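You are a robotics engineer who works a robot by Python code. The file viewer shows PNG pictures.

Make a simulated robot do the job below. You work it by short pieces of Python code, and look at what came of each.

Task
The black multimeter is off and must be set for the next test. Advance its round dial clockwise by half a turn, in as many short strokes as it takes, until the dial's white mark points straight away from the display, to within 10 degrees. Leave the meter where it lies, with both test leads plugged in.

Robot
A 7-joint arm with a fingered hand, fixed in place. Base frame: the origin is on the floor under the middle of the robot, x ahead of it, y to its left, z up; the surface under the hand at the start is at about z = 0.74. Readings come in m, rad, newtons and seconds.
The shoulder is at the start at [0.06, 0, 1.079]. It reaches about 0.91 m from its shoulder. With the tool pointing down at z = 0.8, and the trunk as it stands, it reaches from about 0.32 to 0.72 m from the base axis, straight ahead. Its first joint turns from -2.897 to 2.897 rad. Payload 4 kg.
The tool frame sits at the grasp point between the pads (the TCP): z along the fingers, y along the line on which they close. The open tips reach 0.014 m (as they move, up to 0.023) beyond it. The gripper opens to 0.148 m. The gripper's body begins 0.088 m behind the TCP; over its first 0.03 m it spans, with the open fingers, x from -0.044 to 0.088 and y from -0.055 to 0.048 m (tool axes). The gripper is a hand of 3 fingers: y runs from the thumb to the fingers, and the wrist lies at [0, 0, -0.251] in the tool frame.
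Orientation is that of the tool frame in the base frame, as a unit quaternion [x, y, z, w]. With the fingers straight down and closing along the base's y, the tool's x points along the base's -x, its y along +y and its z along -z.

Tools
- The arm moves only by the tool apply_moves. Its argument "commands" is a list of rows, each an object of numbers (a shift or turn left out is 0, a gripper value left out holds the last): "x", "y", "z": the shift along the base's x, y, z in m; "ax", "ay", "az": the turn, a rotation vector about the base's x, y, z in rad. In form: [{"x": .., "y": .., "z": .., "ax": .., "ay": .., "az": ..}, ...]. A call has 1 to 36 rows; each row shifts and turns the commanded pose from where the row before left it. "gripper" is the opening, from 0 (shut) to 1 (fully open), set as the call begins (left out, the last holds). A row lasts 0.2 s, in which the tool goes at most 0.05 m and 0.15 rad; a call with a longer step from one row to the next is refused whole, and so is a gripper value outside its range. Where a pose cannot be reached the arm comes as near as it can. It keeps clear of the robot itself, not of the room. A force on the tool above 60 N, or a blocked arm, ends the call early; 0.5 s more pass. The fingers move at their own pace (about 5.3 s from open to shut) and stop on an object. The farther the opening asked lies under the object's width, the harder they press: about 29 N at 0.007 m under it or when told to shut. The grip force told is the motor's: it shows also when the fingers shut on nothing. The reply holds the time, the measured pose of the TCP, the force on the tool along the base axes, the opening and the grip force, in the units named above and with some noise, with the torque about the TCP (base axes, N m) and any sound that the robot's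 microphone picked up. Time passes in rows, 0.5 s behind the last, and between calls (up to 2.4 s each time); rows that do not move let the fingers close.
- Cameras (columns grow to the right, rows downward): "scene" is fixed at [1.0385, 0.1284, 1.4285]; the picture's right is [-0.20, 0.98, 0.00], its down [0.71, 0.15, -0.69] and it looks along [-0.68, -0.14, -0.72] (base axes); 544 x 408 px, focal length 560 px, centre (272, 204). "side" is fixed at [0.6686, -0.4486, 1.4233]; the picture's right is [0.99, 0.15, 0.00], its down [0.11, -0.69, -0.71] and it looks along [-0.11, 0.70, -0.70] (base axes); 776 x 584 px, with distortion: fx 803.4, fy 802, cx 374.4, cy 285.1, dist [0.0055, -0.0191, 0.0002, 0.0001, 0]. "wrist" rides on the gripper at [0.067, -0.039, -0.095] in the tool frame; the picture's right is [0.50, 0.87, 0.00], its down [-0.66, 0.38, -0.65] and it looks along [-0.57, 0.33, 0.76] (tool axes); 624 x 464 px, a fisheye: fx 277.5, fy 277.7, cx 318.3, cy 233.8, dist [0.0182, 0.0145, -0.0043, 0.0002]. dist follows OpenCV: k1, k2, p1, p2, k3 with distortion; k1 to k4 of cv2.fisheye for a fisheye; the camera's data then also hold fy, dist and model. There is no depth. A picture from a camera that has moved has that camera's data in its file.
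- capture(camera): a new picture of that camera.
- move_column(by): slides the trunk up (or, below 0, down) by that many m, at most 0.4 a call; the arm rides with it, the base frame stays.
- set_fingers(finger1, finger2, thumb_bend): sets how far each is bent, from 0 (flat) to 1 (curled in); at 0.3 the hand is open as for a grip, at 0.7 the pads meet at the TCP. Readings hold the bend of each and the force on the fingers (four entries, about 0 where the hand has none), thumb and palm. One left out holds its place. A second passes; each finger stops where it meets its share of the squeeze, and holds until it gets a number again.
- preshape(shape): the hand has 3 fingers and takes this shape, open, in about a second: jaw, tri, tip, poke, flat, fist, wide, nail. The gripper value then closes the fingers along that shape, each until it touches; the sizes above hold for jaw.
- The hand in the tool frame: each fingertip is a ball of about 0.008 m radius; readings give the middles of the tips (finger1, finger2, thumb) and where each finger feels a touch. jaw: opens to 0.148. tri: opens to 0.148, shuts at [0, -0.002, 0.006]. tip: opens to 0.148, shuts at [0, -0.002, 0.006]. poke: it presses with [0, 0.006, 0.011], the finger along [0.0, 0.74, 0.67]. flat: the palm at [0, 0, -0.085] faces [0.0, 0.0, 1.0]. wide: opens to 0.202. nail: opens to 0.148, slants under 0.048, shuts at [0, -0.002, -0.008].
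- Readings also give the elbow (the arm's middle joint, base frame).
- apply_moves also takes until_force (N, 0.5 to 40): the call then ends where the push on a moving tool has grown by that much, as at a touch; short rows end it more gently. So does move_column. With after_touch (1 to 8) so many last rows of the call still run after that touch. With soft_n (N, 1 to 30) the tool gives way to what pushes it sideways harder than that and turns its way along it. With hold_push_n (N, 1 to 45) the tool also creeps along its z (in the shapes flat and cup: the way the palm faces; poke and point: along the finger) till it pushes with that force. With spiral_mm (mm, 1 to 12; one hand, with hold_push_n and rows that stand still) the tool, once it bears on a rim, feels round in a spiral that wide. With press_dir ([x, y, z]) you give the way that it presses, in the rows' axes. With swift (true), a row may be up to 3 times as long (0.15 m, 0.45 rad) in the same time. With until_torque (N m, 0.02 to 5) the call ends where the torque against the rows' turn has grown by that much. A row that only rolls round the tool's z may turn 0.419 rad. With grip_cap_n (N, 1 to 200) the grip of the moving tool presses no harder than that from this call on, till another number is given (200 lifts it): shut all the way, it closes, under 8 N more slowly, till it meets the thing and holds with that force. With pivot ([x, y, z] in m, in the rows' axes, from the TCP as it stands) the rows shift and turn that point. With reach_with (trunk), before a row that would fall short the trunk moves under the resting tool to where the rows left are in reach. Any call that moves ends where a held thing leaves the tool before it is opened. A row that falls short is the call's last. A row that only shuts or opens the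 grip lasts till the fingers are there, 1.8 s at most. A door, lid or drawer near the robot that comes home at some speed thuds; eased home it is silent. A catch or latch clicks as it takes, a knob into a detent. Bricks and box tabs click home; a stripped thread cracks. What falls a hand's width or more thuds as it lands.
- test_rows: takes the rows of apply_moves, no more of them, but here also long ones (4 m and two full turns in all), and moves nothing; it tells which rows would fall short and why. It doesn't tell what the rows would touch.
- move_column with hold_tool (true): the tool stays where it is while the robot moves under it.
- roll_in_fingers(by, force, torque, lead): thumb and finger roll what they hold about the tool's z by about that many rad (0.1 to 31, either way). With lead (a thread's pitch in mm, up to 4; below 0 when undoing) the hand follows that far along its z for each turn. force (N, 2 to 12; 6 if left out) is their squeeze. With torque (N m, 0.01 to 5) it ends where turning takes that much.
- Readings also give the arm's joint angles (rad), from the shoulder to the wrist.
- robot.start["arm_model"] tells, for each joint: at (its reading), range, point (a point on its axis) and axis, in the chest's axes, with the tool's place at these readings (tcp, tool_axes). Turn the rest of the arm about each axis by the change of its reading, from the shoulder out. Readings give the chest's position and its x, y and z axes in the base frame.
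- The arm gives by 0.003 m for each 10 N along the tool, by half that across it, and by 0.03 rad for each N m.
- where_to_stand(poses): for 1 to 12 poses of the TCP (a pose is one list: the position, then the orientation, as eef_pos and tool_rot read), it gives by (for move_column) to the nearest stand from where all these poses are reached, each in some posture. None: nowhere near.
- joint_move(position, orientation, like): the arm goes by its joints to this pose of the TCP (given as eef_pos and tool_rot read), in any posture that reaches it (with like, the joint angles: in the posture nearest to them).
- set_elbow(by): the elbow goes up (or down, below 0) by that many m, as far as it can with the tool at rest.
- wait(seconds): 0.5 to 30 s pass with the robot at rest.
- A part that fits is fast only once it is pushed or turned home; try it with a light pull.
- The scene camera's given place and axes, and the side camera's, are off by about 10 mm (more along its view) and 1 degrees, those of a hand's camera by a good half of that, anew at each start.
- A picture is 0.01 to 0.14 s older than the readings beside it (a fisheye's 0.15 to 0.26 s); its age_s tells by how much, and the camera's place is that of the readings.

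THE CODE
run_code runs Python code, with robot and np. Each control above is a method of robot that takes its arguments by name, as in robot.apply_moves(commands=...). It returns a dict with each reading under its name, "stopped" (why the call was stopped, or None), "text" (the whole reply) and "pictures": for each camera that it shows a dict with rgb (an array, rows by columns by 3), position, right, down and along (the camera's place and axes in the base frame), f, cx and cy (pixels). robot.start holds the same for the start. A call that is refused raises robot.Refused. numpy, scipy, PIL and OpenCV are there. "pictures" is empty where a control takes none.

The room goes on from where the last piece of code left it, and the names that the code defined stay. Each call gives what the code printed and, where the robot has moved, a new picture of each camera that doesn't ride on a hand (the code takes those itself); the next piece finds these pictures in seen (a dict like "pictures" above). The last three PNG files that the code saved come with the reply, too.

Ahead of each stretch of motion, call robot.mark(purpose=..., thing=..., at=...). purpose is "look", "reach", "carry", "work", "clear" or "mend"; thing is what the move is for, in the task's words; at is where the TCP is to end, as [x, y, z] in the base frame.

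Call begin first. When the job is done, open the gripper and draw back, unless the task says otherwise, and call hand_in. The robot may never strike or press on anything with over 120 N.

Request:
begin()

```text
The code runs in /workdir/runs/start0.
clock: 0.0
eef_pos: [0.4568, 0.0959, 1.0343]
tool_rot: [0.0, 1.0, 0.001, 0.001]
force: [0.1, -0.7, 0.4]
torque: [-0.02, -0.01, 0.0]
width: 0.148
grasp_force: 0.0
shape: jaw
bend: [0.3, 0.3, 0.3]
finger forces: [0.0, 0.0, 0.0, 0.1, 0.0, 0.0]
fingertips: [[0.0709, 0.0414, 0.0064], [-0.0708, 0.0411, 0.0057], [0.0001, -0.0822, 0.0061]]
joint angles: [-0.232, 0.234, 0.024, 1.878, -0.012, 1.031, -1.311]
elbow: [0.1683, 0.0301, 1.3998]
trunk travel left (down, up): [-0.514, 0.076]
chest position: [-0.0005, -0.0075, 1.1013]
chest axes: [[1.0, 0.0002, -0.0006], [-0.0002, 1.0, 0.006], [0.0006, -0.006, 1.0]]
at 0 s; pictures: scene, side
```

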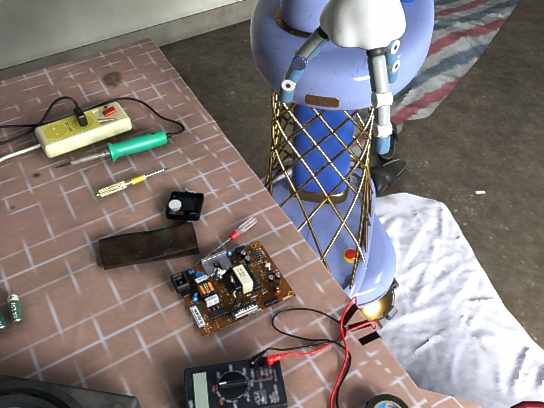

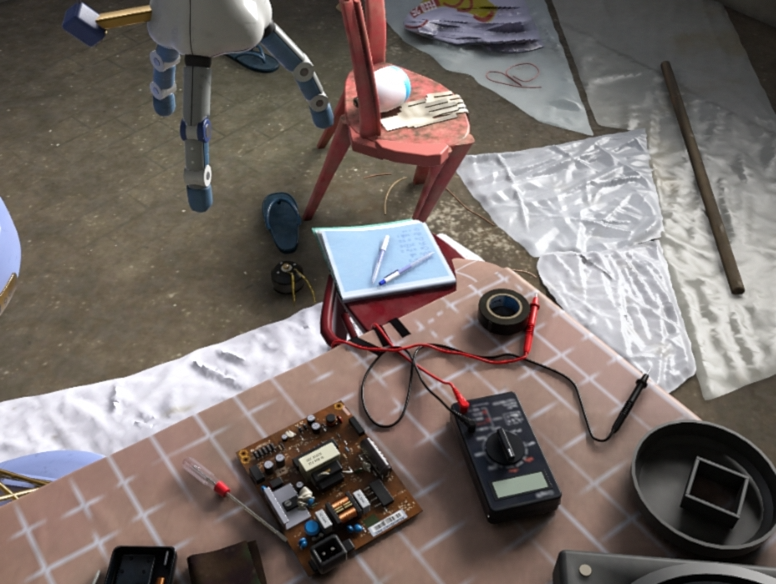

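```python
from PIL import Image
import cv2
print(robot.start.keys())
print(robot.start['arm_model'])
for k,p in robot.start['pictures'].items():
    print(k,{a:b for a,b in p.items() if a!='rgb'})
def crop(p,box,s,name):
    im=Image.fromarray(np.asarray(p['rgb']).astype(np.uint8)).crop(box)
    im=im.resize((im.width*s,im.height*s),Image.BICUBIC); im.save(name)
P=robot.start['pictures']
crop(P['side'],(430,370,590,540),6,'a.png')
crop(P['scene'],(170,330,310,408),7,'b.png')
w=robot.capture(camera='wrist')
print(w.keys())
pw=w['pictures']['wrist']
print({a:b for a,b in pw.items() if a!='rgb'})
crop(pw,(0,0,624,464),2,'c.png')
```

```text
dict_keys(['stopped', 'text', 'clock', 'eef_pos', 'tool_rot', 'force', 'torque', 'width', 'grasp_force', 'shape', 'bend', 'finger forces', 'fingertips', 'joint angles', 'elbow', 'trunk travel left (down, up)', 'chest position', 'chest axes', 'pictures', 'arm_model'])
{'at': [-0.2323, 0.23405, 0.02513, 1.8771, -0.01134, 1.03166, -1.31004], 'range': [[-2.86234, 2.86234], [-1.46608, 2.05949], [-2.56563, 2.56563], [0.03491, 2.56563], [-2.86234, 2.86234], [-2.00713, 2.00713], [-3.00197, 3.00197]], 'point': [[0.0594, 0.0054, -0.184], [0.0593, 0.0063, -0.0221], [0.082, 0.0123, 0.0761], [0.1694, 0.0353, 0.2968], [0.2734, 0.0626, 0.2748], [0.4557, 0.1104, 0.1615], [0.4557, 0.1097, 0.0915]], 'axis': [[0.0006, -0.006, -1.0], [-0.2302, 0.9731, -0.006], [0.225, 0.0592, 0.9726], [-0.2539, 0.9672, -0.0001], [0.829, 0.2176, -0.5151], [-0.2596, 0.9657, -0.0099], [0.0006, -0.0101, -0.9999]], 'slides': [False, False, False, False, False, False, False], 'tcp': [0.4559, 0.1079, -0.0892], 'tool_axes': [[-1.0, -0.0018, -0.0006], [-0.0018, 0.9999, -0.0101], [0.0006, -0.0101, -0.9999]]}
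scene {'position': array([1.0385, 0.1284, 1.4285]), 'right': array([-0.2039,  0.979 ,  0.    ]), 'down': array([ 0.7088,  0.1476, -0.6898]), 'along': array([-0.6753, -0.1406, -0.724 ]), 'f': 560.5, 'cx': 272.0, 'cy': 204.0, 'age_s': 0.087}
wrist {'position': array([0.3879, 0.056 , 1.1275]), 'right': array([-0.501 ,  0.8654,  0.0028]), 'down': array([0.6554, 0.3773, 0.6542]), 'along': array([ 0.5652,  0.3296, -0.7563]), 'f': 277.5, 'cx': 318.3, 'cy': 233.8, 'fy': 277.7, 'dist': array([ 0.0182,  0.0145, -0.0043,  0.0002]), 'model': 'fisheye', 'age_s': 0.195}
side {'position': array([ 0.6686, -0.4486,  1.4233]), 'right': array([0.9885, 0.151 , 0.    ]), 'down': array([ 0.1059, -0.6934, -0.7127]), 'along': array([-0.1076,  0.7045, -0.7014]), 'f': 803.4, 'cx': 374.4, 'cy': 285.1, 'fy': 802.0, 'dist': array([ 0.0055, -0.0191,  0.0002,  0.0001,  0.    ]), 'model': 'radial', 'age_s': 0.069}
dict_keys(['stopped', 'text', 'taken', 'pictures'])
{'position': array([0.3879, 0.056 , 1.1275]), 'right': array([-0.501 ,  0.8654,  0.0028]), 'down': array([0.6554, 0.3773, 0.6542]), 'along': array([ 0.5652,  0.3296, -0.7563]), 'f': 277.5, 'cx': 318.3, 'cy': 233.8, 'fy': 277.7, 'dist': array([ 0.0182,  0.0145, -0.0043,  0.0002]), 'model': 'fisheye', 'age_s': 0.195}
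at 0 s; pictures: a.png, b.png, c.png
```

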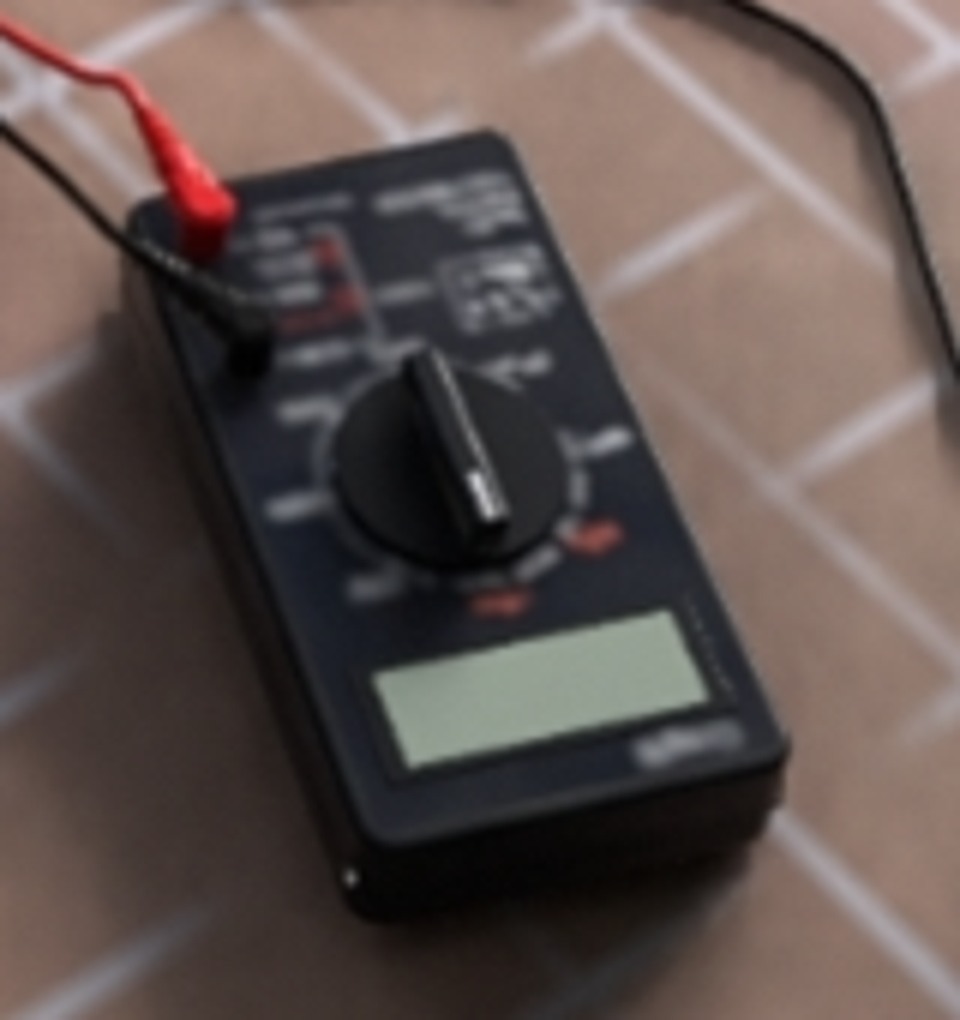

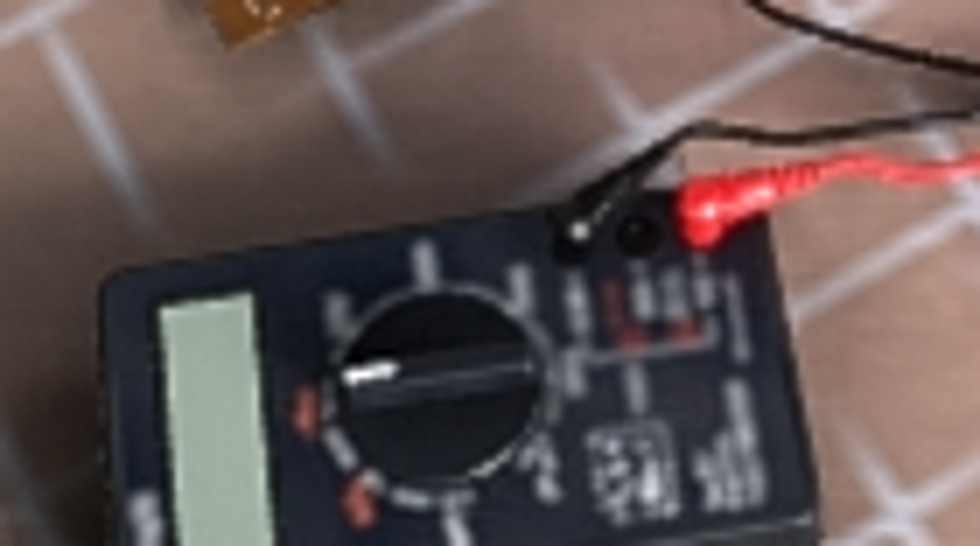

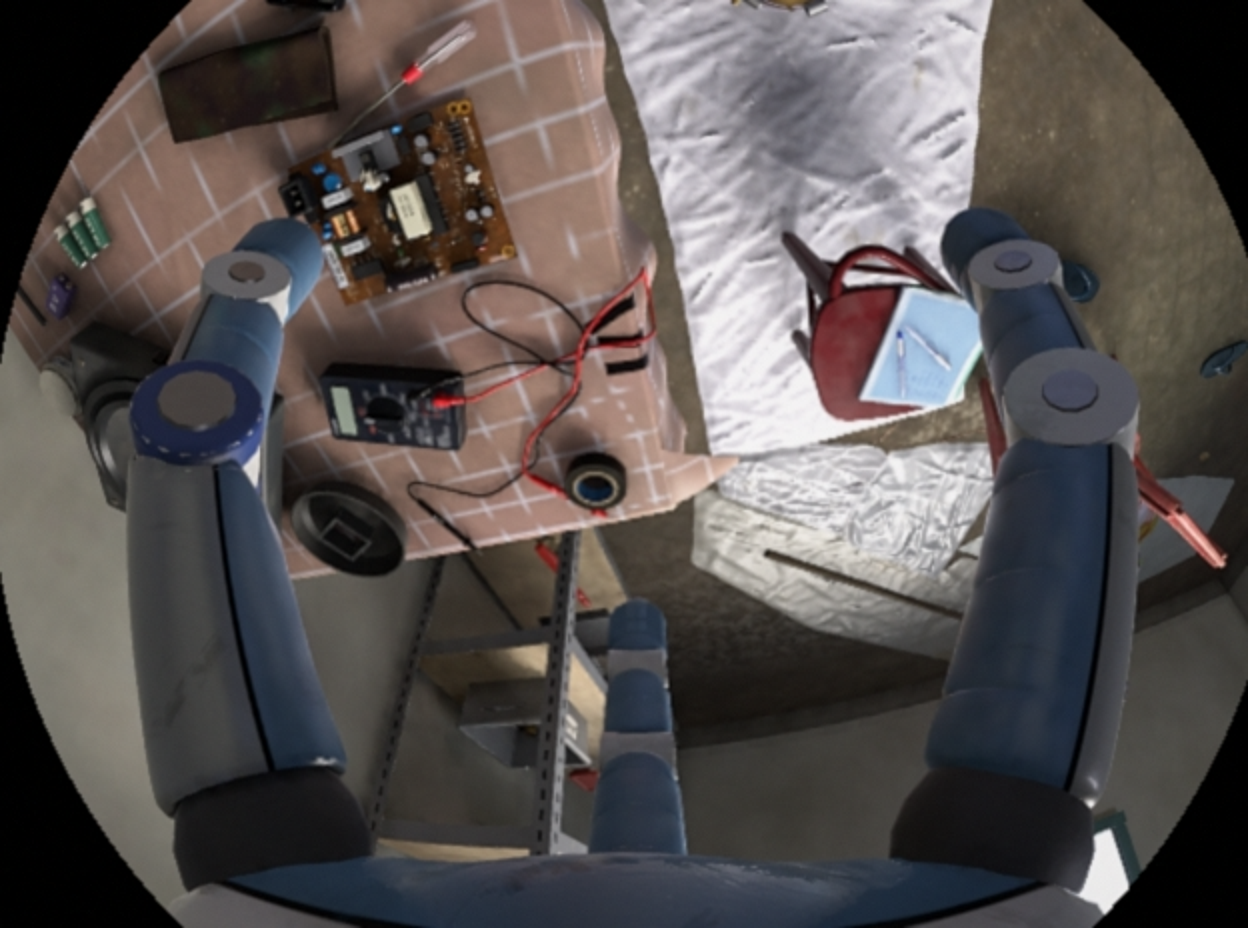

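```python
from scipy.spatial.transform import Rotation as R
from scipy.optimize import least_squares
np.set_printoptions(precision=4,suppress=True)
def Kof(p): return np.array([[p['f'],0,p['cx']],[0,p.get('fy',p['f']),p['cy']],[0,0,1.]])
def Rof(p): return np.array([p['right'],p['down'],p['along']],float)
def ray(p,uv):
    uv=np.array(uv,float).reshape(1,1,2);K=Kof(p)
    if p.get('model')=='fisheye': n=cv2.fisheye.undistortPoints(uv,K,np.array(p['dist'],float))[0,0]
    elif 'dist' in p: n=cv2.undistortPoints(uv,K,np.array(p['dist'],float))[0,0]
    else: n=np.array([(uv[0,0,0]-p['cx'])/p['f'],(uv[0,0,1]-p['cy'])/p['f']])
    d=Rof(p).T@np.array([n[0],n[1],1]); return np.array(p['position'],float),d/np.linalg.norm(d)
def proj(p,X):
    X=np.atleast_2d(X);c=(X-np.array(p['position']))@Rof(p).T;K=Kof(p)
    if p.get('model')=='fisheye': return cv2.fisheye.projectPoints(c.reshape(-1,1,3),np.zeros(3),np.zeros(3),K,np.array(p['dist'],float))[0][:,0]
    return cv2.projectPoints(c.reshape(-1,1,3),np.zeros(3),np.zeros(3),K,np.array(p.get('dist',np.zeros(5)),float))[0][:,0]
def onz(p,uv,z):
    o,d=ray(p,uv);return o+d*(z-o[2])/d[2]
def tri(obs):
    A=np.zeros((3,3));b=np.zeros(3)
    rs=[ray(p,uv) for p,uv in obs]
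    for o,d in rs:
        M=np.eye(3)-np.outer(d,d);A+=M;b+=M@o
    X=np.linalg.solve(A,b)
    return X,[np.linalg.norm(np.cross(X-o,d)) for o,d in rs]
def avg(cam,n=8):
    ps=[robot.capture(camera=cam)['pictures'][cam] for i in range(n)]
    p=dict(ps[-1]);p['rgb']=np.mean([q['rgb'].astype(float) for q in ps],0)
    for k in ['position','right','down','along']: p[k]=np.mean([q[k] for q in ps],0)
    return p
def crop(p,box,s,name,g=1.0):
    a=255*(np.asarray(p['rgb'],float)/255)**g
    im=Image.fromarray(a.clip(0,255).astype(np.uint8)).crop(box)
    im=im.resize((im.width*s,im.height*s),Image.BICUBIC); im.save(name); return im
S0=avg('side');C0=avg('scene');W0=avg('wrist')
crop(S0,(440,380,570,530),7,'a.png',0.55)
crop(C0,(175,340,295,408),9,'b.png',0.55)
crop(W0,(150,170,245,235),11,'c.png',0.55)
```

```text
at 0 s; pictures: a.png, b.png, c.png
```

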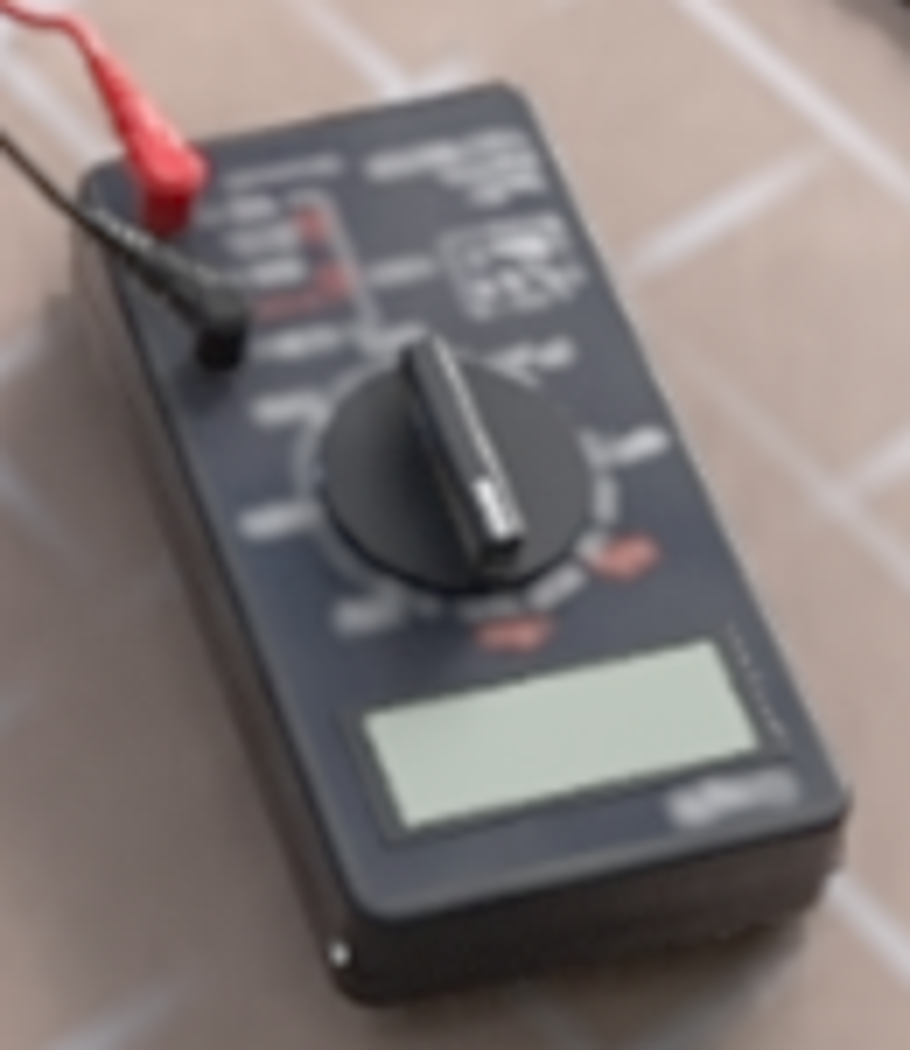

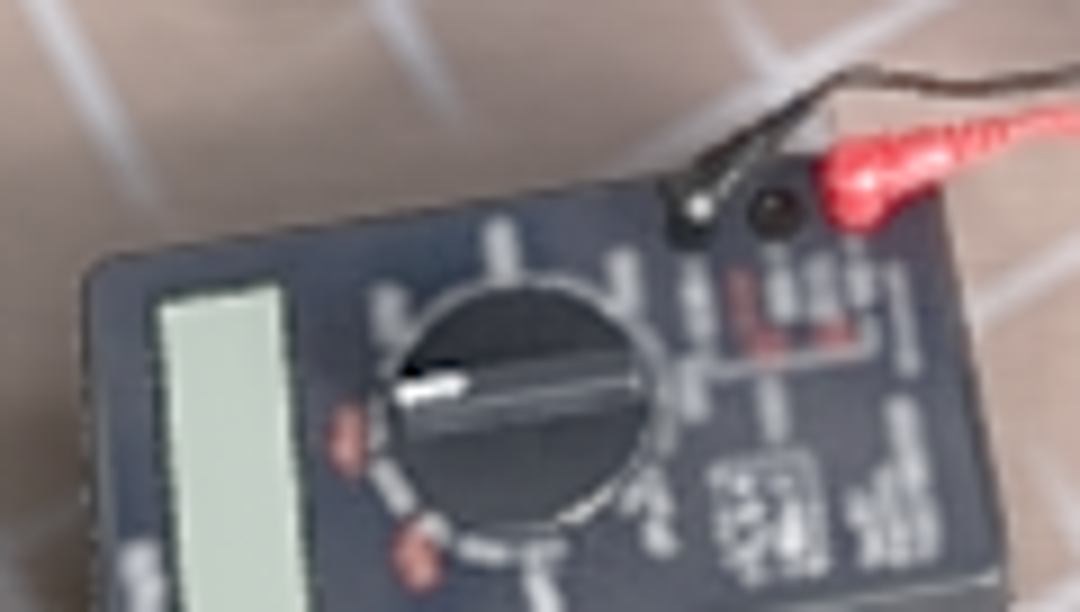

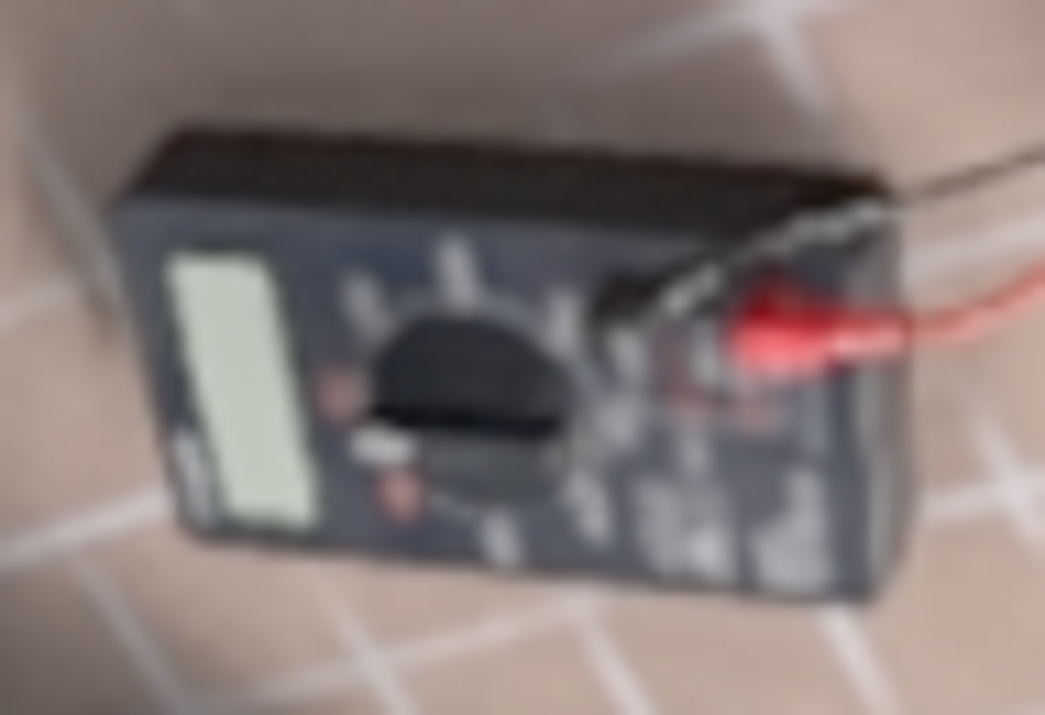

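```python
def px(box,s,u,v): return (box[0]+u/s-.5,box[1]+v/s-.5)
s_=lambda u,v:(S0,px((440,380),7,u,v)); c_=lambda u,v:(C0,px((175,340),9,u,v)); w_=lambda u,v:(W0,px((150,170),11,u,v))
obs={'A':[s_(362,716),c_(281,286),w_(264,258)],'B':[s_(712,640),w_(320,527)],'C':[s_(762,748),w_(225,520)],'D':[s_(405,829),c_(158,302),w_(166,256)],
'off':[s_(513,634),c_(349,438),w_(340,392)],'red2':[s_(625,556),c_(417,555),w_(399,494)],'mark':[s_(497,508),c_(432,388),w_(385,445)],
'lab':[s_(272,523),c_(501,247),w_(455,262)],
'redplug':[s_(175,172),c_(858,180),w_(770,345)],'blkplug':[s_(222,305),c_(695,200),w_(630,312)],'tail':[s_(422,345),c_(637,368),w_(565,455)]}
for k,o in obs.items():
    X,e=tri(o);print(k,X,np.array(e), tri(o[:2])[0])
for u,v in [(75,170),(515,78),(855,815),(365,930),(455,470),(320,480),(590,465),(460,440)]:
    print(u,v,onz(*s_(u,v),0.77))
```

```text
A [ 0.715  -0.0318  0.7547] [0.0067 0.0073 0.0121] [ 0.7176 -0.0247  0.7538]
B [ 0.7569 -0.0173  0.7646] [0.0065 0.0065] [ 0.7569 -0.0173  0.7646]
C [ 0.7634 -0.0335  0.7654] [0.0064 0.0064] [ 0.7634 -0.0335  0.7654]
D [ 0.7215 -0.0481  0.7556] [0.0062 0.0072 0.0116] [ 0.7239 -0.0413  0.7542]
off [ 0.7352 -0.0152  0.7539] [0.0065 0.0065 0.011 ] [ 0.7376 -0.0088  0.7538]
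red2 [ 0.7502 -0.0009  0.7547] [0.0066 0.0063 0.0109] [0.7526 0.0054 0.7549]
mark [ 0.7312 -0.0033  0.7657] [0.0066 0.0063 0.011 ] [0.7336 0.003  0.766 ]
lab [ 0.7018 -0.0022  0.753 ] [0.0069 0.007  0.0117] [0.7041 0.0047 0.7526]
redplug [0.685  0.0487 0.7619] [0.0077 0.0063 0.0108] [0.6871 0.0549 0.7626]
blkplug [0.6922 0.0266 0.7605] [0.0082 0.006  0.0112] [0.6953 0.0325 0.7627]
tail [0.7208 0.0242 0.7626] [0.0069 0.0059 0.0105] [0.723  0.0301 0.7633]
75 170 [0.6697 0.0503 0.77  ]
515 78 [0.7318 0.0767 0.77  ]
855 815 [ 0.7792 -0.0387  0.77  ]
365 930 [ 0.7167 -0.0651  0.77  ]
455 470 [0.7256 0.0071 0.77  ]
320 480 [0.7074 0.0027 0.77  ]
590 465 [0.7439 0.0107 0.77  ]
460 440 [0.7261 0.0121 0.77  ]
at 0 s; pictures: none, as the robot has not moved
```

```python
def Rtool(yaw_deg):
    a=np.radians(yaw_deg);y=np.array([np.cos(a),np.sin(a),0]);z=np.array([0,0,-1.]);x=np.cross(y,z)
    return R.from_matrix(np.c_[x,y,z])
poses=[[0.735,0.012,z]+list(Rtool(a).as_quat()) for z in (0.765,0.85) for a in (22,-40,-100,-160)]
print(robot.where_to_stand(poses=poses)['text'])
print(robot.test_rows(commands=[dict(x=0.275,y=-0.084,z=-0.18,az=-1.19),dict(z=-0.085),dict(az=-1.6),dict(az=-1.6),dict(z=0.1)])['text'])
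crop(S0,(50,0,360,230),4,'a.png',0.8)
crop(C0,(265,0,420,170),6,'b.png',0.8)
crop(W0,(0,0,624,464),2,'c.png',0.6)
```

```text
by: None
would fall short: row 1, 2, 3, 4, 5 (row 1: the arm is stretched; short by 0.008 m and 0.035 rad; no clear posture reaches the last pose from here; it does with the tool turned by [0.087, -0.244, 0.0] rad about the base axes; with reach_with the robot looks for a place from which the rows are in reach)
fingertips at the last pose, as now bent (base frame): [[0.714, -0.067, 0.862], [0.669, 0.067, 0.862], [0.808, 0.039, 0.862]]
at 0 s; pictures: scene, side, a.png, b.png, c.png
```

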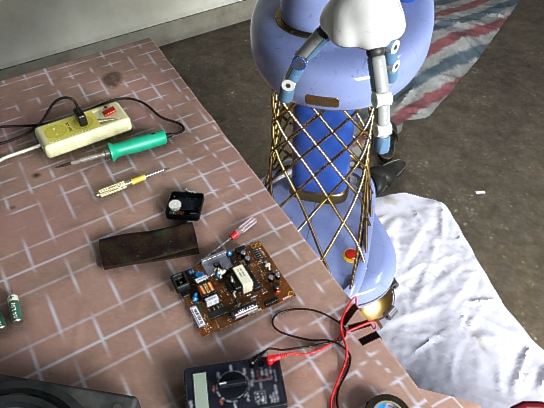

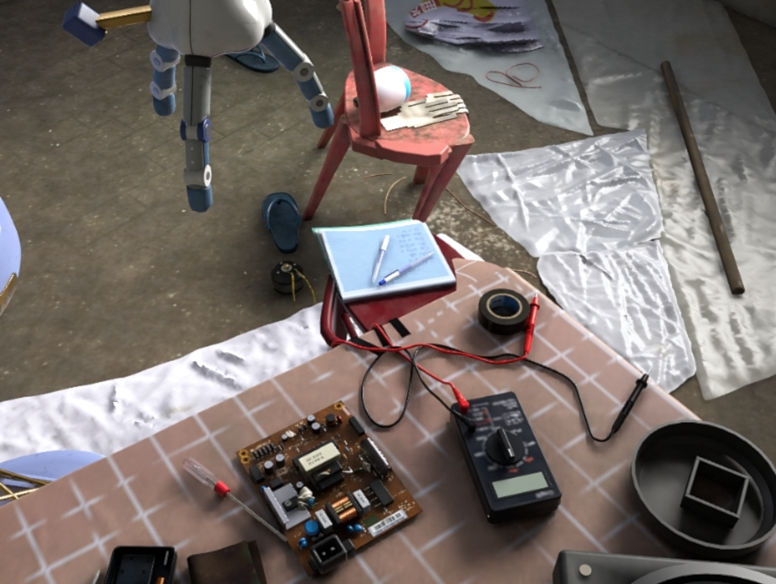

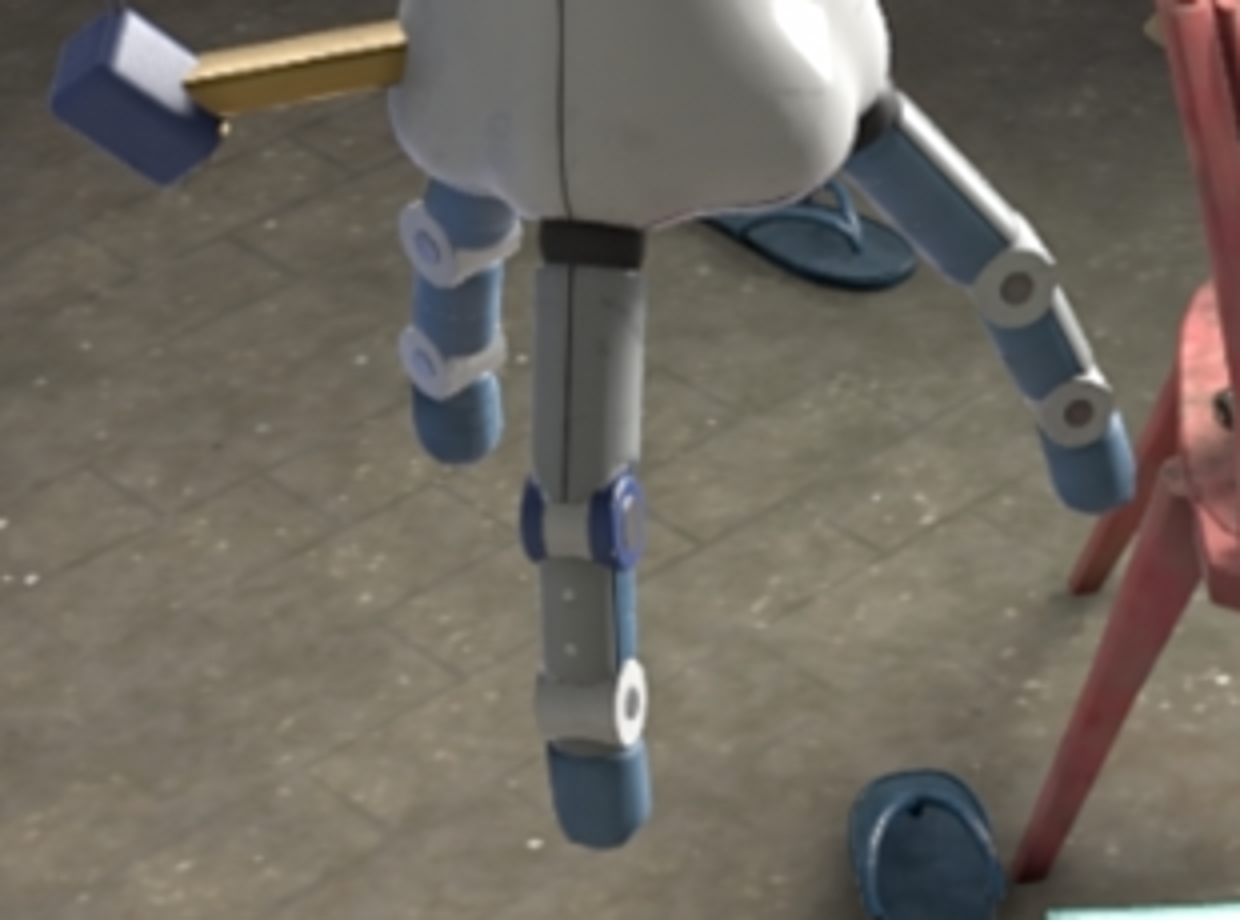

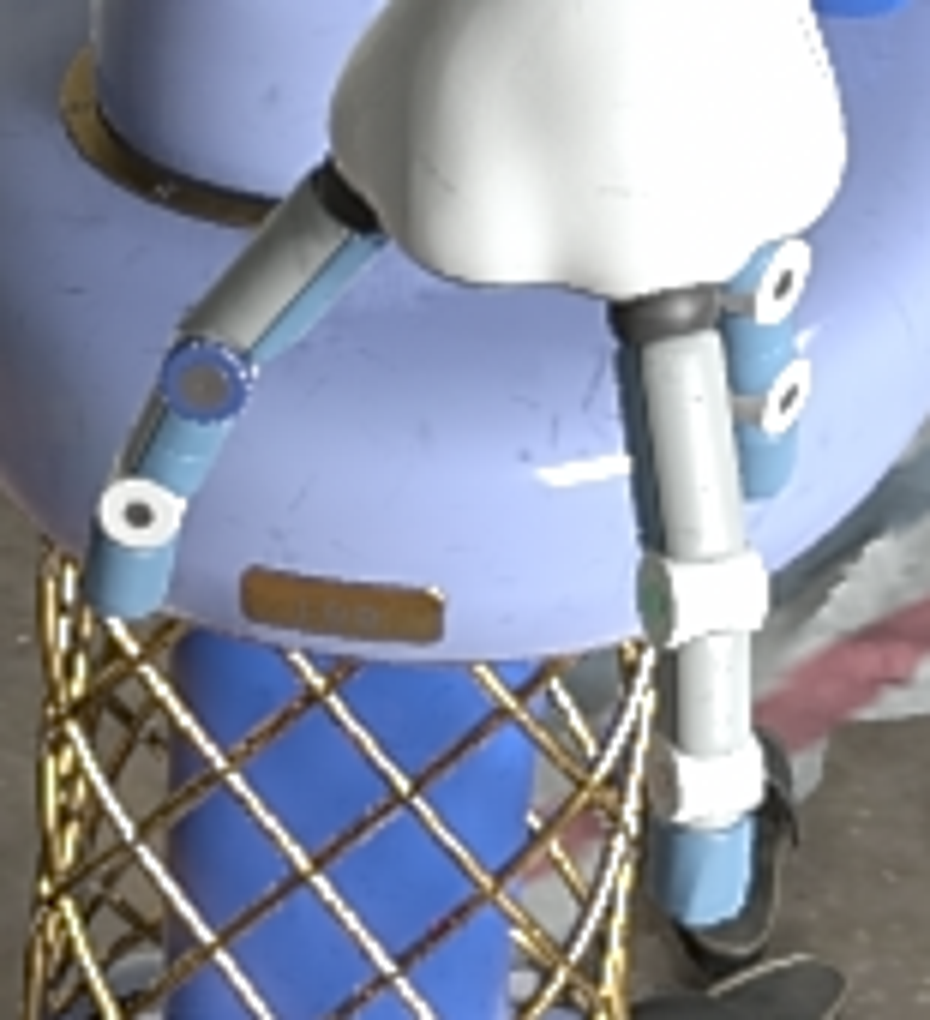

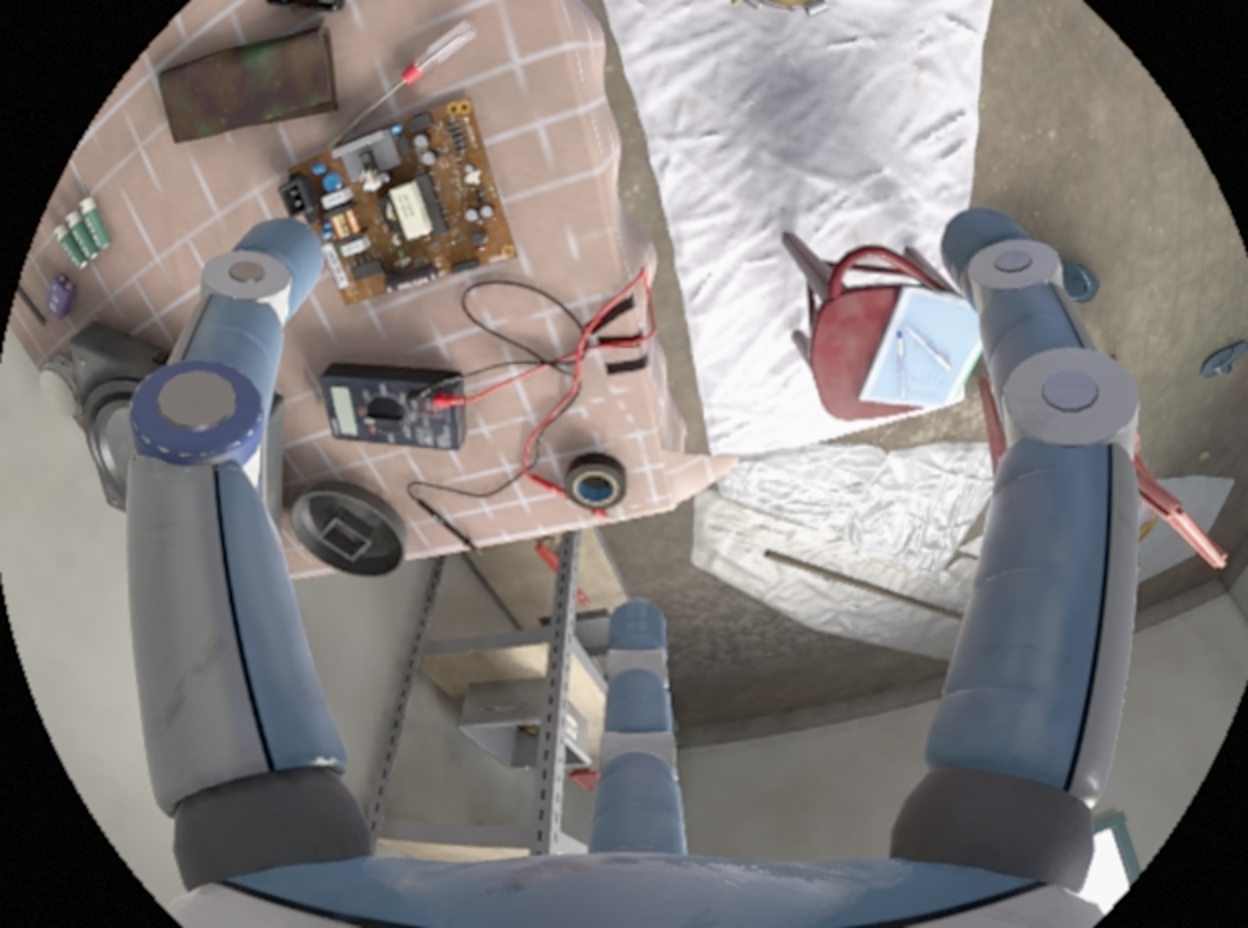

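```python
for x in (0.715,0.72,0.725,0.73):
    poses=[[x,0.012,z]+list(Rtool(a).as_quat()) for z in (0.775,) for a in (22,-70,-160)]
    print(x,robot.where_to_stand(poses=poses)['text'])
    print(robot.test_rows(commands=[dict(x=x-0.4568,y=-0.084,z=-0.2,az=-1.19),dict(z=-0.06),dict(az=-1.6),dict(az=-1.6),dict(z=0.05)])['text'])
crop(S0,(170,380,440,584),4,'a.png',0.8)
crop(C0,(150,200,390,360),5,'b.png',0.8)
crop(W0,(130,0,340,200),5,'c.png',0.8)
```

```text
0.715 by: None
every row is in reach
fingertips at the last pose, as now bent (base frame): [[0.698, -0.067, 0.817], [0.652, 0.067, 0.817], [0.792, 0.039, 0.817]]
0.72 by: None
every row is in reach
fingertips at the last pose, as now bent (base frame): [[0.703, -0.067, 0.817], [0.657, 0.067, 0.817], [0.797, 0.039, 0.817]]
0.725 by: None
would fall short: row 4 (row 4: the arm is stretched; short by 0.002 m and 0.681 rad; another posture of the arm reaches the last pose; with reach_with the robot looks for a place from which the rows are in reach)
fingertips at the last pose, as now bent (base frame): [[0.708, -0.067, 0.817], [0.662, 0.067, 0.817], [0.802, 0.039, 0.817]]
0.73 by: None
would fall short: row 1, 2, 3, 4, 5 (row 1: the arm is stretched; short by 0.005 m and 0.017 rad; no clear posture reaches the last pose from here; it does with the tool turned by [0.087, -0.244, 0.0] rad about the base axes; with reach_with the robot looks for a place from which the rows are in reach)
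fingertips at the last pose, as now bent (base frame): [[0.713, -0.067, 0.817], [0.667, 0.067, 0.817], [0.807, 0.039, 0.817]]
at 0 s; pictures: scene, side, a.png, b.png, c.png
```

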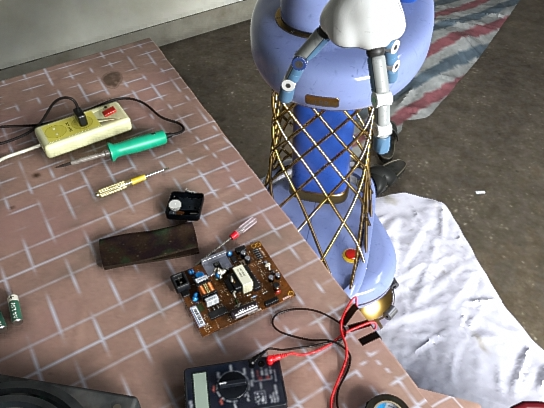

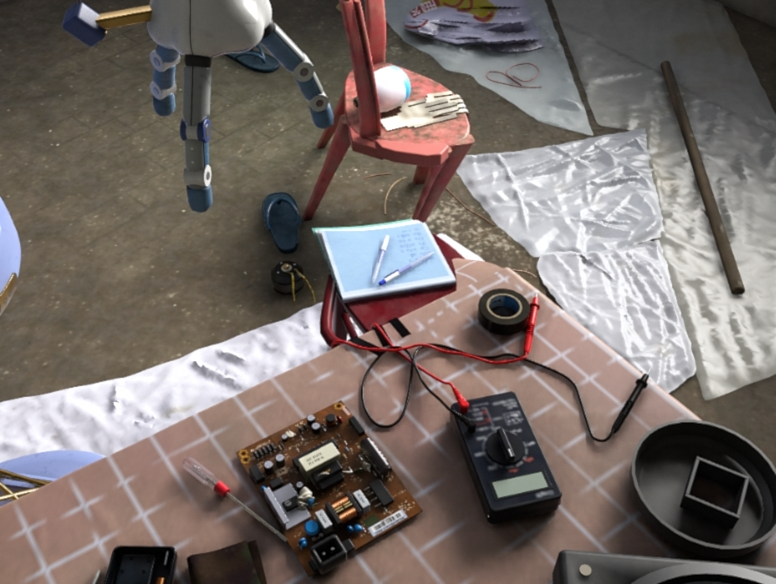

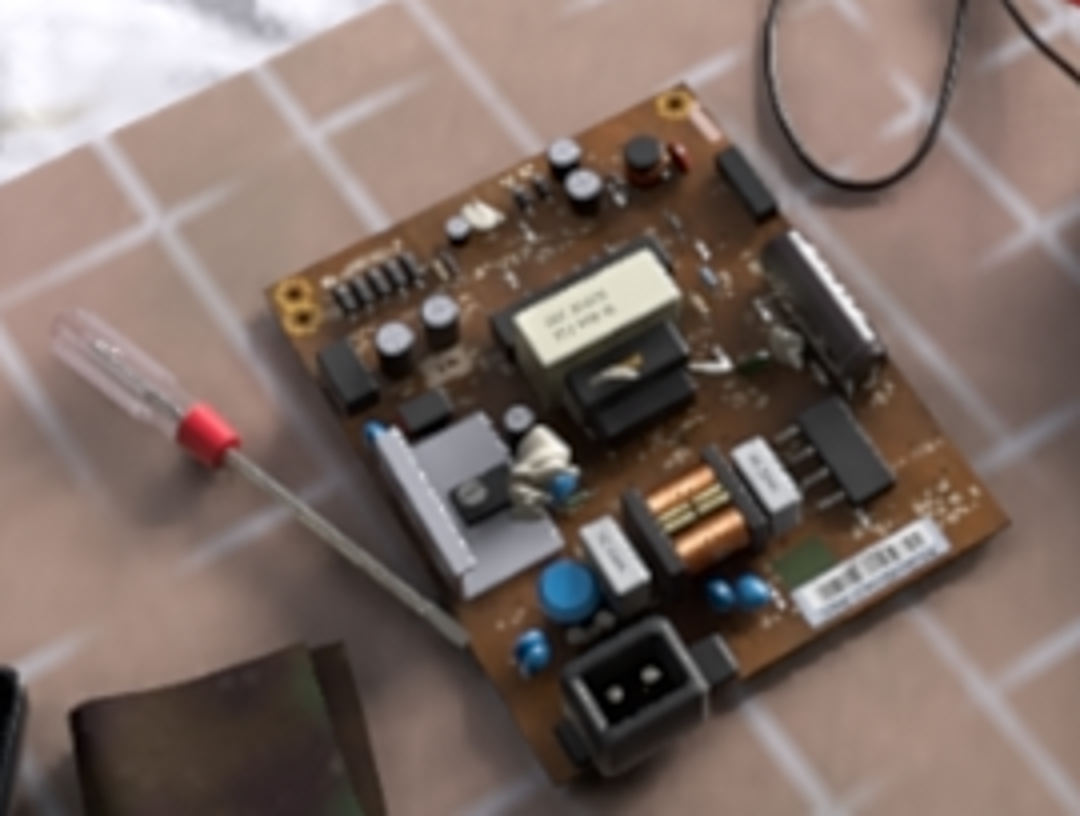

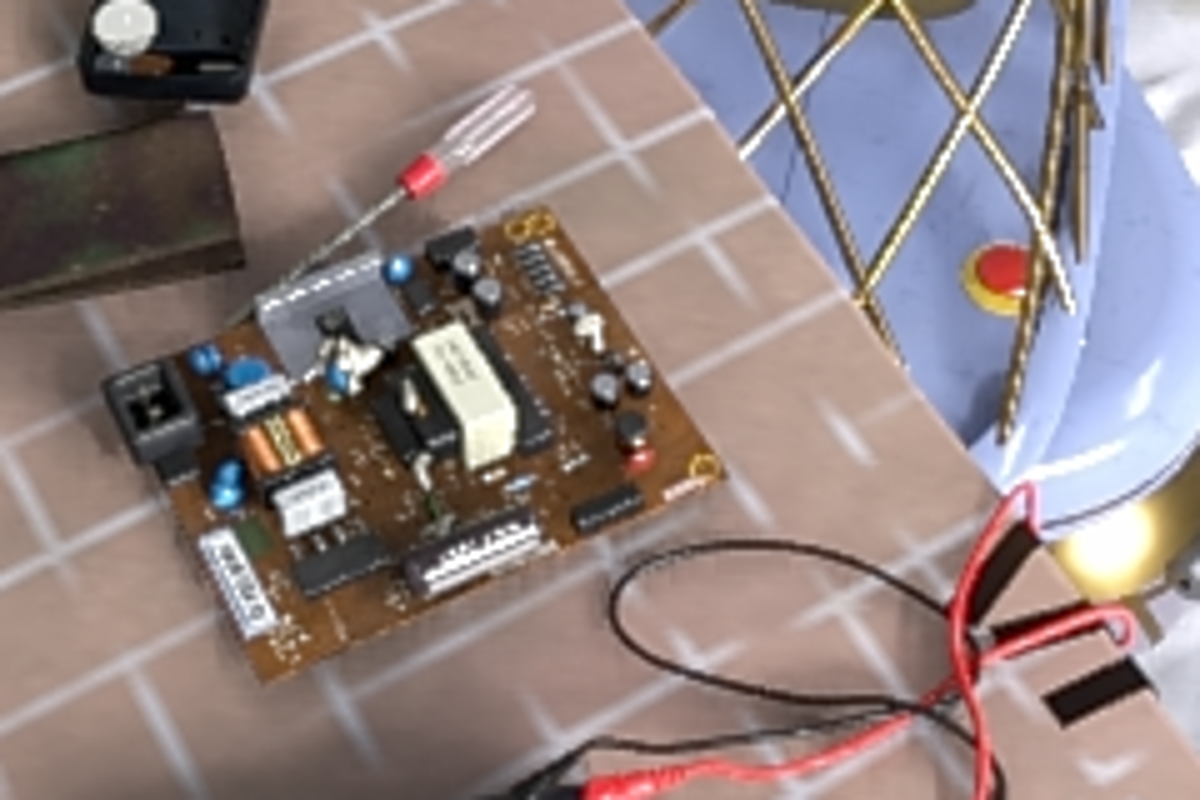

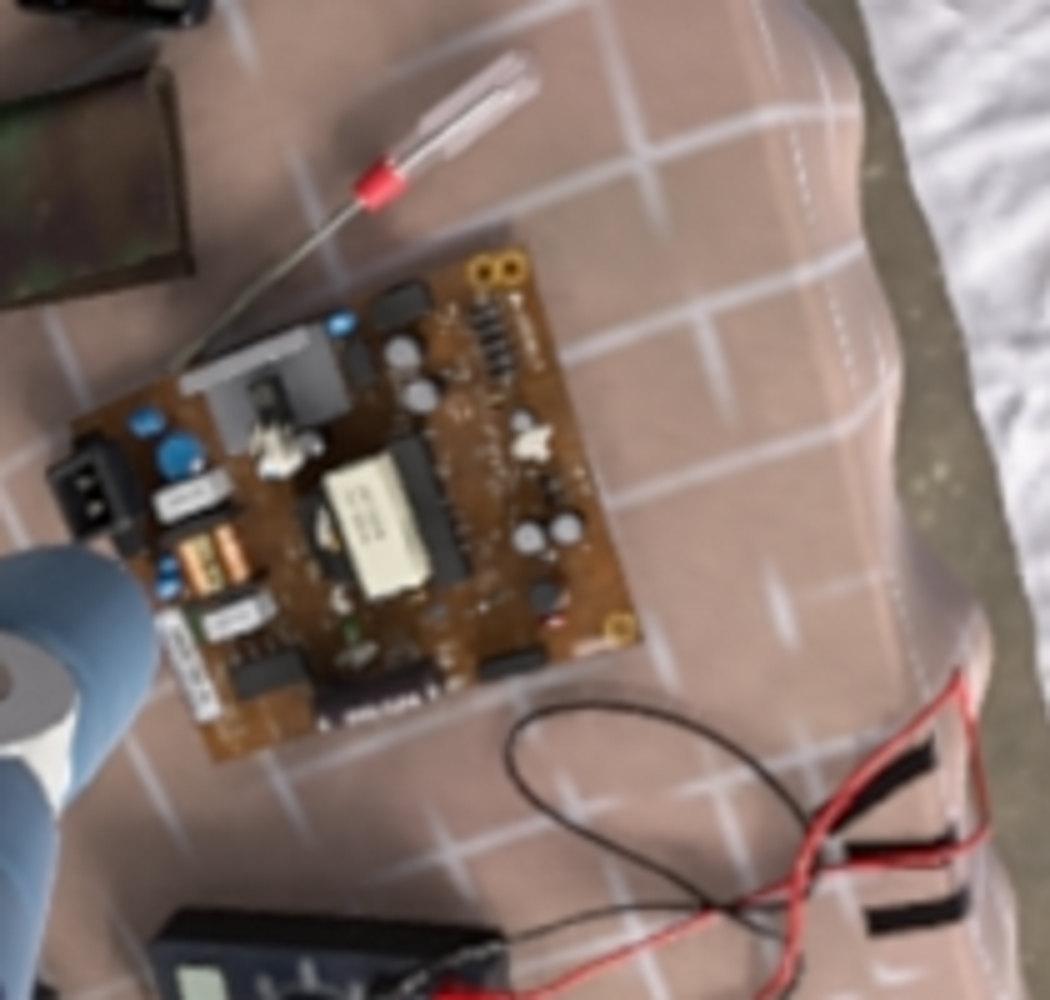

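```python
s2=lambda u,v:(S0,px((170,380),4,u,v)); c2=lambda u,v:(C0,px((150,200),5,u,v)); w2=lambda u,v:(W0,px((130,0),5,u,v))
s3=lambda u,v:(S0,px((50,0),4,u,v)); c3=lambda u,v:(C0,px((265,0),6,u,v)); w3=lambda u,v:(W0,px((0,0),2,u,v))
S0['name']='side';C0['name']='scene';W0['name']='wrist'
O={k:obs[k] for k in ['A','B','C','D','off','red2','mark','lab']}
O.update({'h1':[s2(294,293),c2(538,222),w2(511,267)],'h2':[s2(303,318),c2(516,228),w2(484,272)],'h3':[s2(676,103),c2(704,466),w2(620,627)],
'cor':[s2(1010,522),c2(265,684),w2(217,762)],'col':[s2(209,436),c2(422,176),w2(380,185)],'cap1':[s2(564,153),c2(638,372),w2(566,528)],'cap2':[s2(583,184),c2(604,385),w2(529,538)],
'cap3':[s2(394,338),c2(467,262),w2(402,352)],'cap4':[s2(439,311),c2(487,290),w2(421,395)],'x1':[s2(160,224),c2(620,150),w2(642,158)],'x2':[s2(1035,234),w2(447,855)],
'tr':[s2(597,306),c2(463,375),w2(378,527)],'hub':[s3(630,703),c3(138,514)],'pen':[(S0,(382,282)),w3(899,335)]})
st=robot.start
Rt0=R.from_quat(st['tool_rot']);tips0=np.array(st['eef_pos'])+Rt0.apply(np.array(st['fingertips']))
KN=[(tips0[0],[s3(457,428),c3(762,470),w3(977,243)]),(tips0[1],[s3(1093,474),c3(702,888),w3(636,622)]),(tips0[2],[s3(601,808),c3(124,585),w3(285,255)])]
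for X,o in KN:
    print([ (proj(p,X)[0]-uv).round(1) for p,uv in o])
def corr(p,d):
    q=dict(p);Rm=Rof(p);q['position']=np.array(p['position'])+Rm.T@d[:3];Rn=R.from_rotvec(d[3:]).as_matrix()@Rm
    q['right'],q['down'],q['along']=Rn;return q
names=['side','scene','wrist']
def BA(O,KN,flat=[],extra=None):
    ks=list(O);X0=np.array([tri(O[k])[0] for k in ks])
    def res(v):
        D=dict(zip(names,v[:18].reshape(3,6)));X=dict(zip(ks,v[18:].reshape(-1,3)));r=[]
        for n in names:
            s=0.6 if n=='wrist' else 1
            r+=list(D[n]/(s*np.array([.007,.007,.012,.012,.012,.012])))
        for k in ks:
            for p,uv in O[k]: r+=list((proj(corr(p,D[p['name']]),X[k])[0]-uv)/0.5)
        for Xk,o in KN:
            for p,uv in o: r+=list((proj(corr(p,D[p['name']]),Xk)[0]-uv)/(3 if p['name']=='wrist' else 1.5))
        for g in flat:
            z=np.array([X[k][2] for k in g]);r+=list((z-z.mean())/0.0005)
        if extra: r+=extra(X)
        return np.array(r)
    s=least_squares(res,np.r_[np.zeros(18),X0.ravel()],loss='soft_l1',x_scale=0.01)
    cov=np.linalg.inv(s.jac.T@s.jac)
    return dict(zip(names,s.x[:18].reshape(3,6))),dict(zip(ks,s.x[18:].reshape(-1,3))),dict(zip(ks,np.sqrt(np.diag(cov))[18:].reshape(-1,3))),s
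D,X,sd,s=BA(O,KN,[['A','B','C','D','off','red2','lab'],['x1','x2']])
print(D,s.cost,len(s.fun))
for k in X: print(k,X[k],sd[k])
```

```text
[array([-2.3,  6.8]), array([-10.6, -15.9]), array([-2.6, 28.5])]
[array([-6.5,  7.9]), array([ -9.8, -18.9]), array([0.6, 9.3])]
[array([-4.7,  5. ]), array([ -8.1, -15.7]), array([ 7.6, 21.8])]
{'side': array([-0.0042,  0.0019,  0.015 ,  0.002 ,  0.0042, -0.0043]), 'scene': array([-0.0034, -0.0131,  0.0069, -0.01  ,  0.0077,  0.0137]), 'wrist': array([ 0.0007,  0.0094,  0.0063, -0.0058,  0.0008, -0.0082])} 16.333630541253463 167
A [ 0.7047 -0.0341  0.7677] [0.0026 0.0021 0.003 ]
B [ 0.75   -0.0156  0.7677] [0.003  0.0022 0.003 ]
C [ 0.7564 -0.0311  0.7678] [0.003  0.0023 0.003 ]
D [ 0.7111 -0.05    0.7679] [0.0027 0.0022 0.003 ]
off [ 0.724  -0.0182  0.7673] [0.0027 0.0021 0.003 ]
red2 [ 0.7384 -0.0041  0.7675] [0.0028 0.0021 0.003 ]
mark [ 0.7201 -0.0066  0.7784] [0.0027 0.0021 0.0029]
lab [ 0.6915 -0.0056  0.7672] [0.0025 0.002  0.003 ]
h1 [ 0.4664 -0.0244  0.7474] [0.0016 0.0019 0.003 ]
h2 [ 0.4704 -0.0308  0.7472] [0.0016 0.0019 0.0029]
h3 [0.5476 0.0453 0.7476] [0.0017 0.0017 0.003 ]
cor [ 0.6449 -0.0592  0.7459] [0.0023 0.0021 0.0031]
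col [ 0.458  -0.0664  0.7495] [0.0017 0.002  0.003 ]
cap1 [0.5243 0.0202 0.7558] [0.0016 0.0017 0.0029]
cap2 [0.5311 0.0116 0.756 ] [0.0016 0.0017 0.0029]
cap3 [ 0.4964 -0.0401  0.7588] [0.0016 0.0019 0.0028]
cap4 [ 0.5052 -0.0311  0.7584] [0.0016 0.0018 0.0028]
x1 [ 0.4264 -0.0065  0.7425] [0.0016 0.0018 0.003 ]
x2 [0.6426 0.0225 0.7427] [0.0023 0.002  0.003 ]
tr [ 0.543  -0.028   0.7644] [0.0017 0.0019 0.0028]
hub [0.4653 0.0172 1.0509] [0.0011 0.0012 0.0012]
pen [0.5074 0.6313 0.3498] [0.0043 0.0146 0.017 ]
at 0 s; pictures: none, as the robot has not moved
```

```python
Sc,Cc,Wc=corr(S0,D['side']),corr(C0,D['scene']),corr(W0,D['wrist'])
print('grey box corner',tri([(Sc,(560,552)),(Wc,(141,198))]))
ax=(X['D']-X['A'])+(X['C']-X['B']); ac=(X['B']-X['A'])+(X['C']-X['D'])
print(np.degrees(np.arctan2(ax[1],ax[0])),np.degrees(np.arctan2(ac[1],ac[0])))
def ease(n): t=np.linspace(0,1,n+1); return (1-np.cos(np.pi*t))/2
def rows_of(Pts,Rs):
    out=[]
    for i in range(1,len(Pts)):
        d=Pts[i]-Pts[i-1];w=(Rs[i]*Rs[i-1].inv()).as_rotvec()
        out.append(dict(zip(['x','y','z','ax','ay','az'],map(float,np.r_[d,w]))))
    return out
p0=np.array(st['eef_pos']);p3=np.array([0.7175,0.007,0.822]);p1=p0+[0.12,-0.04,-0.03];p2=p3+[-0.03,0.01,0.09]
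u=ease(19)[:,None]
Pts=(1-u)**3*p0+3*(1-u)**2*u*p1+3*(1-u)*u**2*p2+u**3*p3
w=(Rtool(22.3)*Rt0.inv()).as_rotvec()
Rs=[R.from_rotvec(w*t)*Rt0 for t in u[:,0]]
rows=rows_of(Pts,Rs)
t=robot.test_rows(commands=rows+[dict(z=-0.04),dict(az=-1.6,x=-0.002,y=-0.005),dict(az=-1.65,x=-0.005,y=0.002),dict(z=0.05)])
print(t['text'])
if 'every row' in t['text']:
    robot.mark(purpose='reach',thing="the multimeter's round dial",at=[0.7185,0.007,0.784])
    r1=robot.apply_moves(commands=rows,gripper=0.22)
    print(r1['text'])
    S1=avg('side');C1=avg('scene');W1=avg('wrist')
    S1['name']='side';C1['name']='scene';W1['name']='wrist'
    crop(S1,(420,330,590,530),5,'a.png',0.6)
    crop(C1,(160,290,310,408),7,'b.png',0.6)
    crop(W1,(0,0,624,464),2,'c.png',0.6)
```

```text
grey box corner (array([ 0.7621, -0.0942,  0.7575]), [np.float64(0.007314754997407265), np.float64(0.007314754997407275)])
-67.83536687923403 22.46734788821135
every row is in reach
fingertips at the last pose, as now bent (base frame): [[0.69, -0.075, 0.825], [0.65, 0.062, 0.824], [0.788, 0.028, 0.825]]
clock: 4.4
eef_pos: [0.7163, 0.0069, 0.8204]
tool_rot: [0.557, 0.831, 0.001, -0.001]
force: [0.5, -0.8, 0.3]
torque: [0.03, -0.03, 0.01]
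width: 0.0316
grasp_force: 0.1
shape: jaw
bend: [0.61, 0.61, 0.61]
finger forces: [0.1, 0.0, 0.1, 0.1, 0.2, 0.0]
fingertips: [[0.0207, 0.0124, 0.006], [-0.0209, 0.0123, 0.0067], [-0.0002, -0.0242, 0.006]]
joint angles: [-0.065, 1.365, -0.183, 0.517, 0.185, 1.267, -0.421]
elbow: [0.3968, 0.0147, 1.112]
joints allow a turn about the tool's z of: [3.491, -2.618]
trunk travel left (down, up): [-0.514, 0.076]
chest position: [-0.0003, -0.0075, 1.1013]
chest axes: [[1.0, 0.0, -0.0008], [0.0, 1.0, 0.006], [0.0008, -0.006, 1.0]]
at 4 s; pictures: scene, side, a.png, b.png, c.png
```

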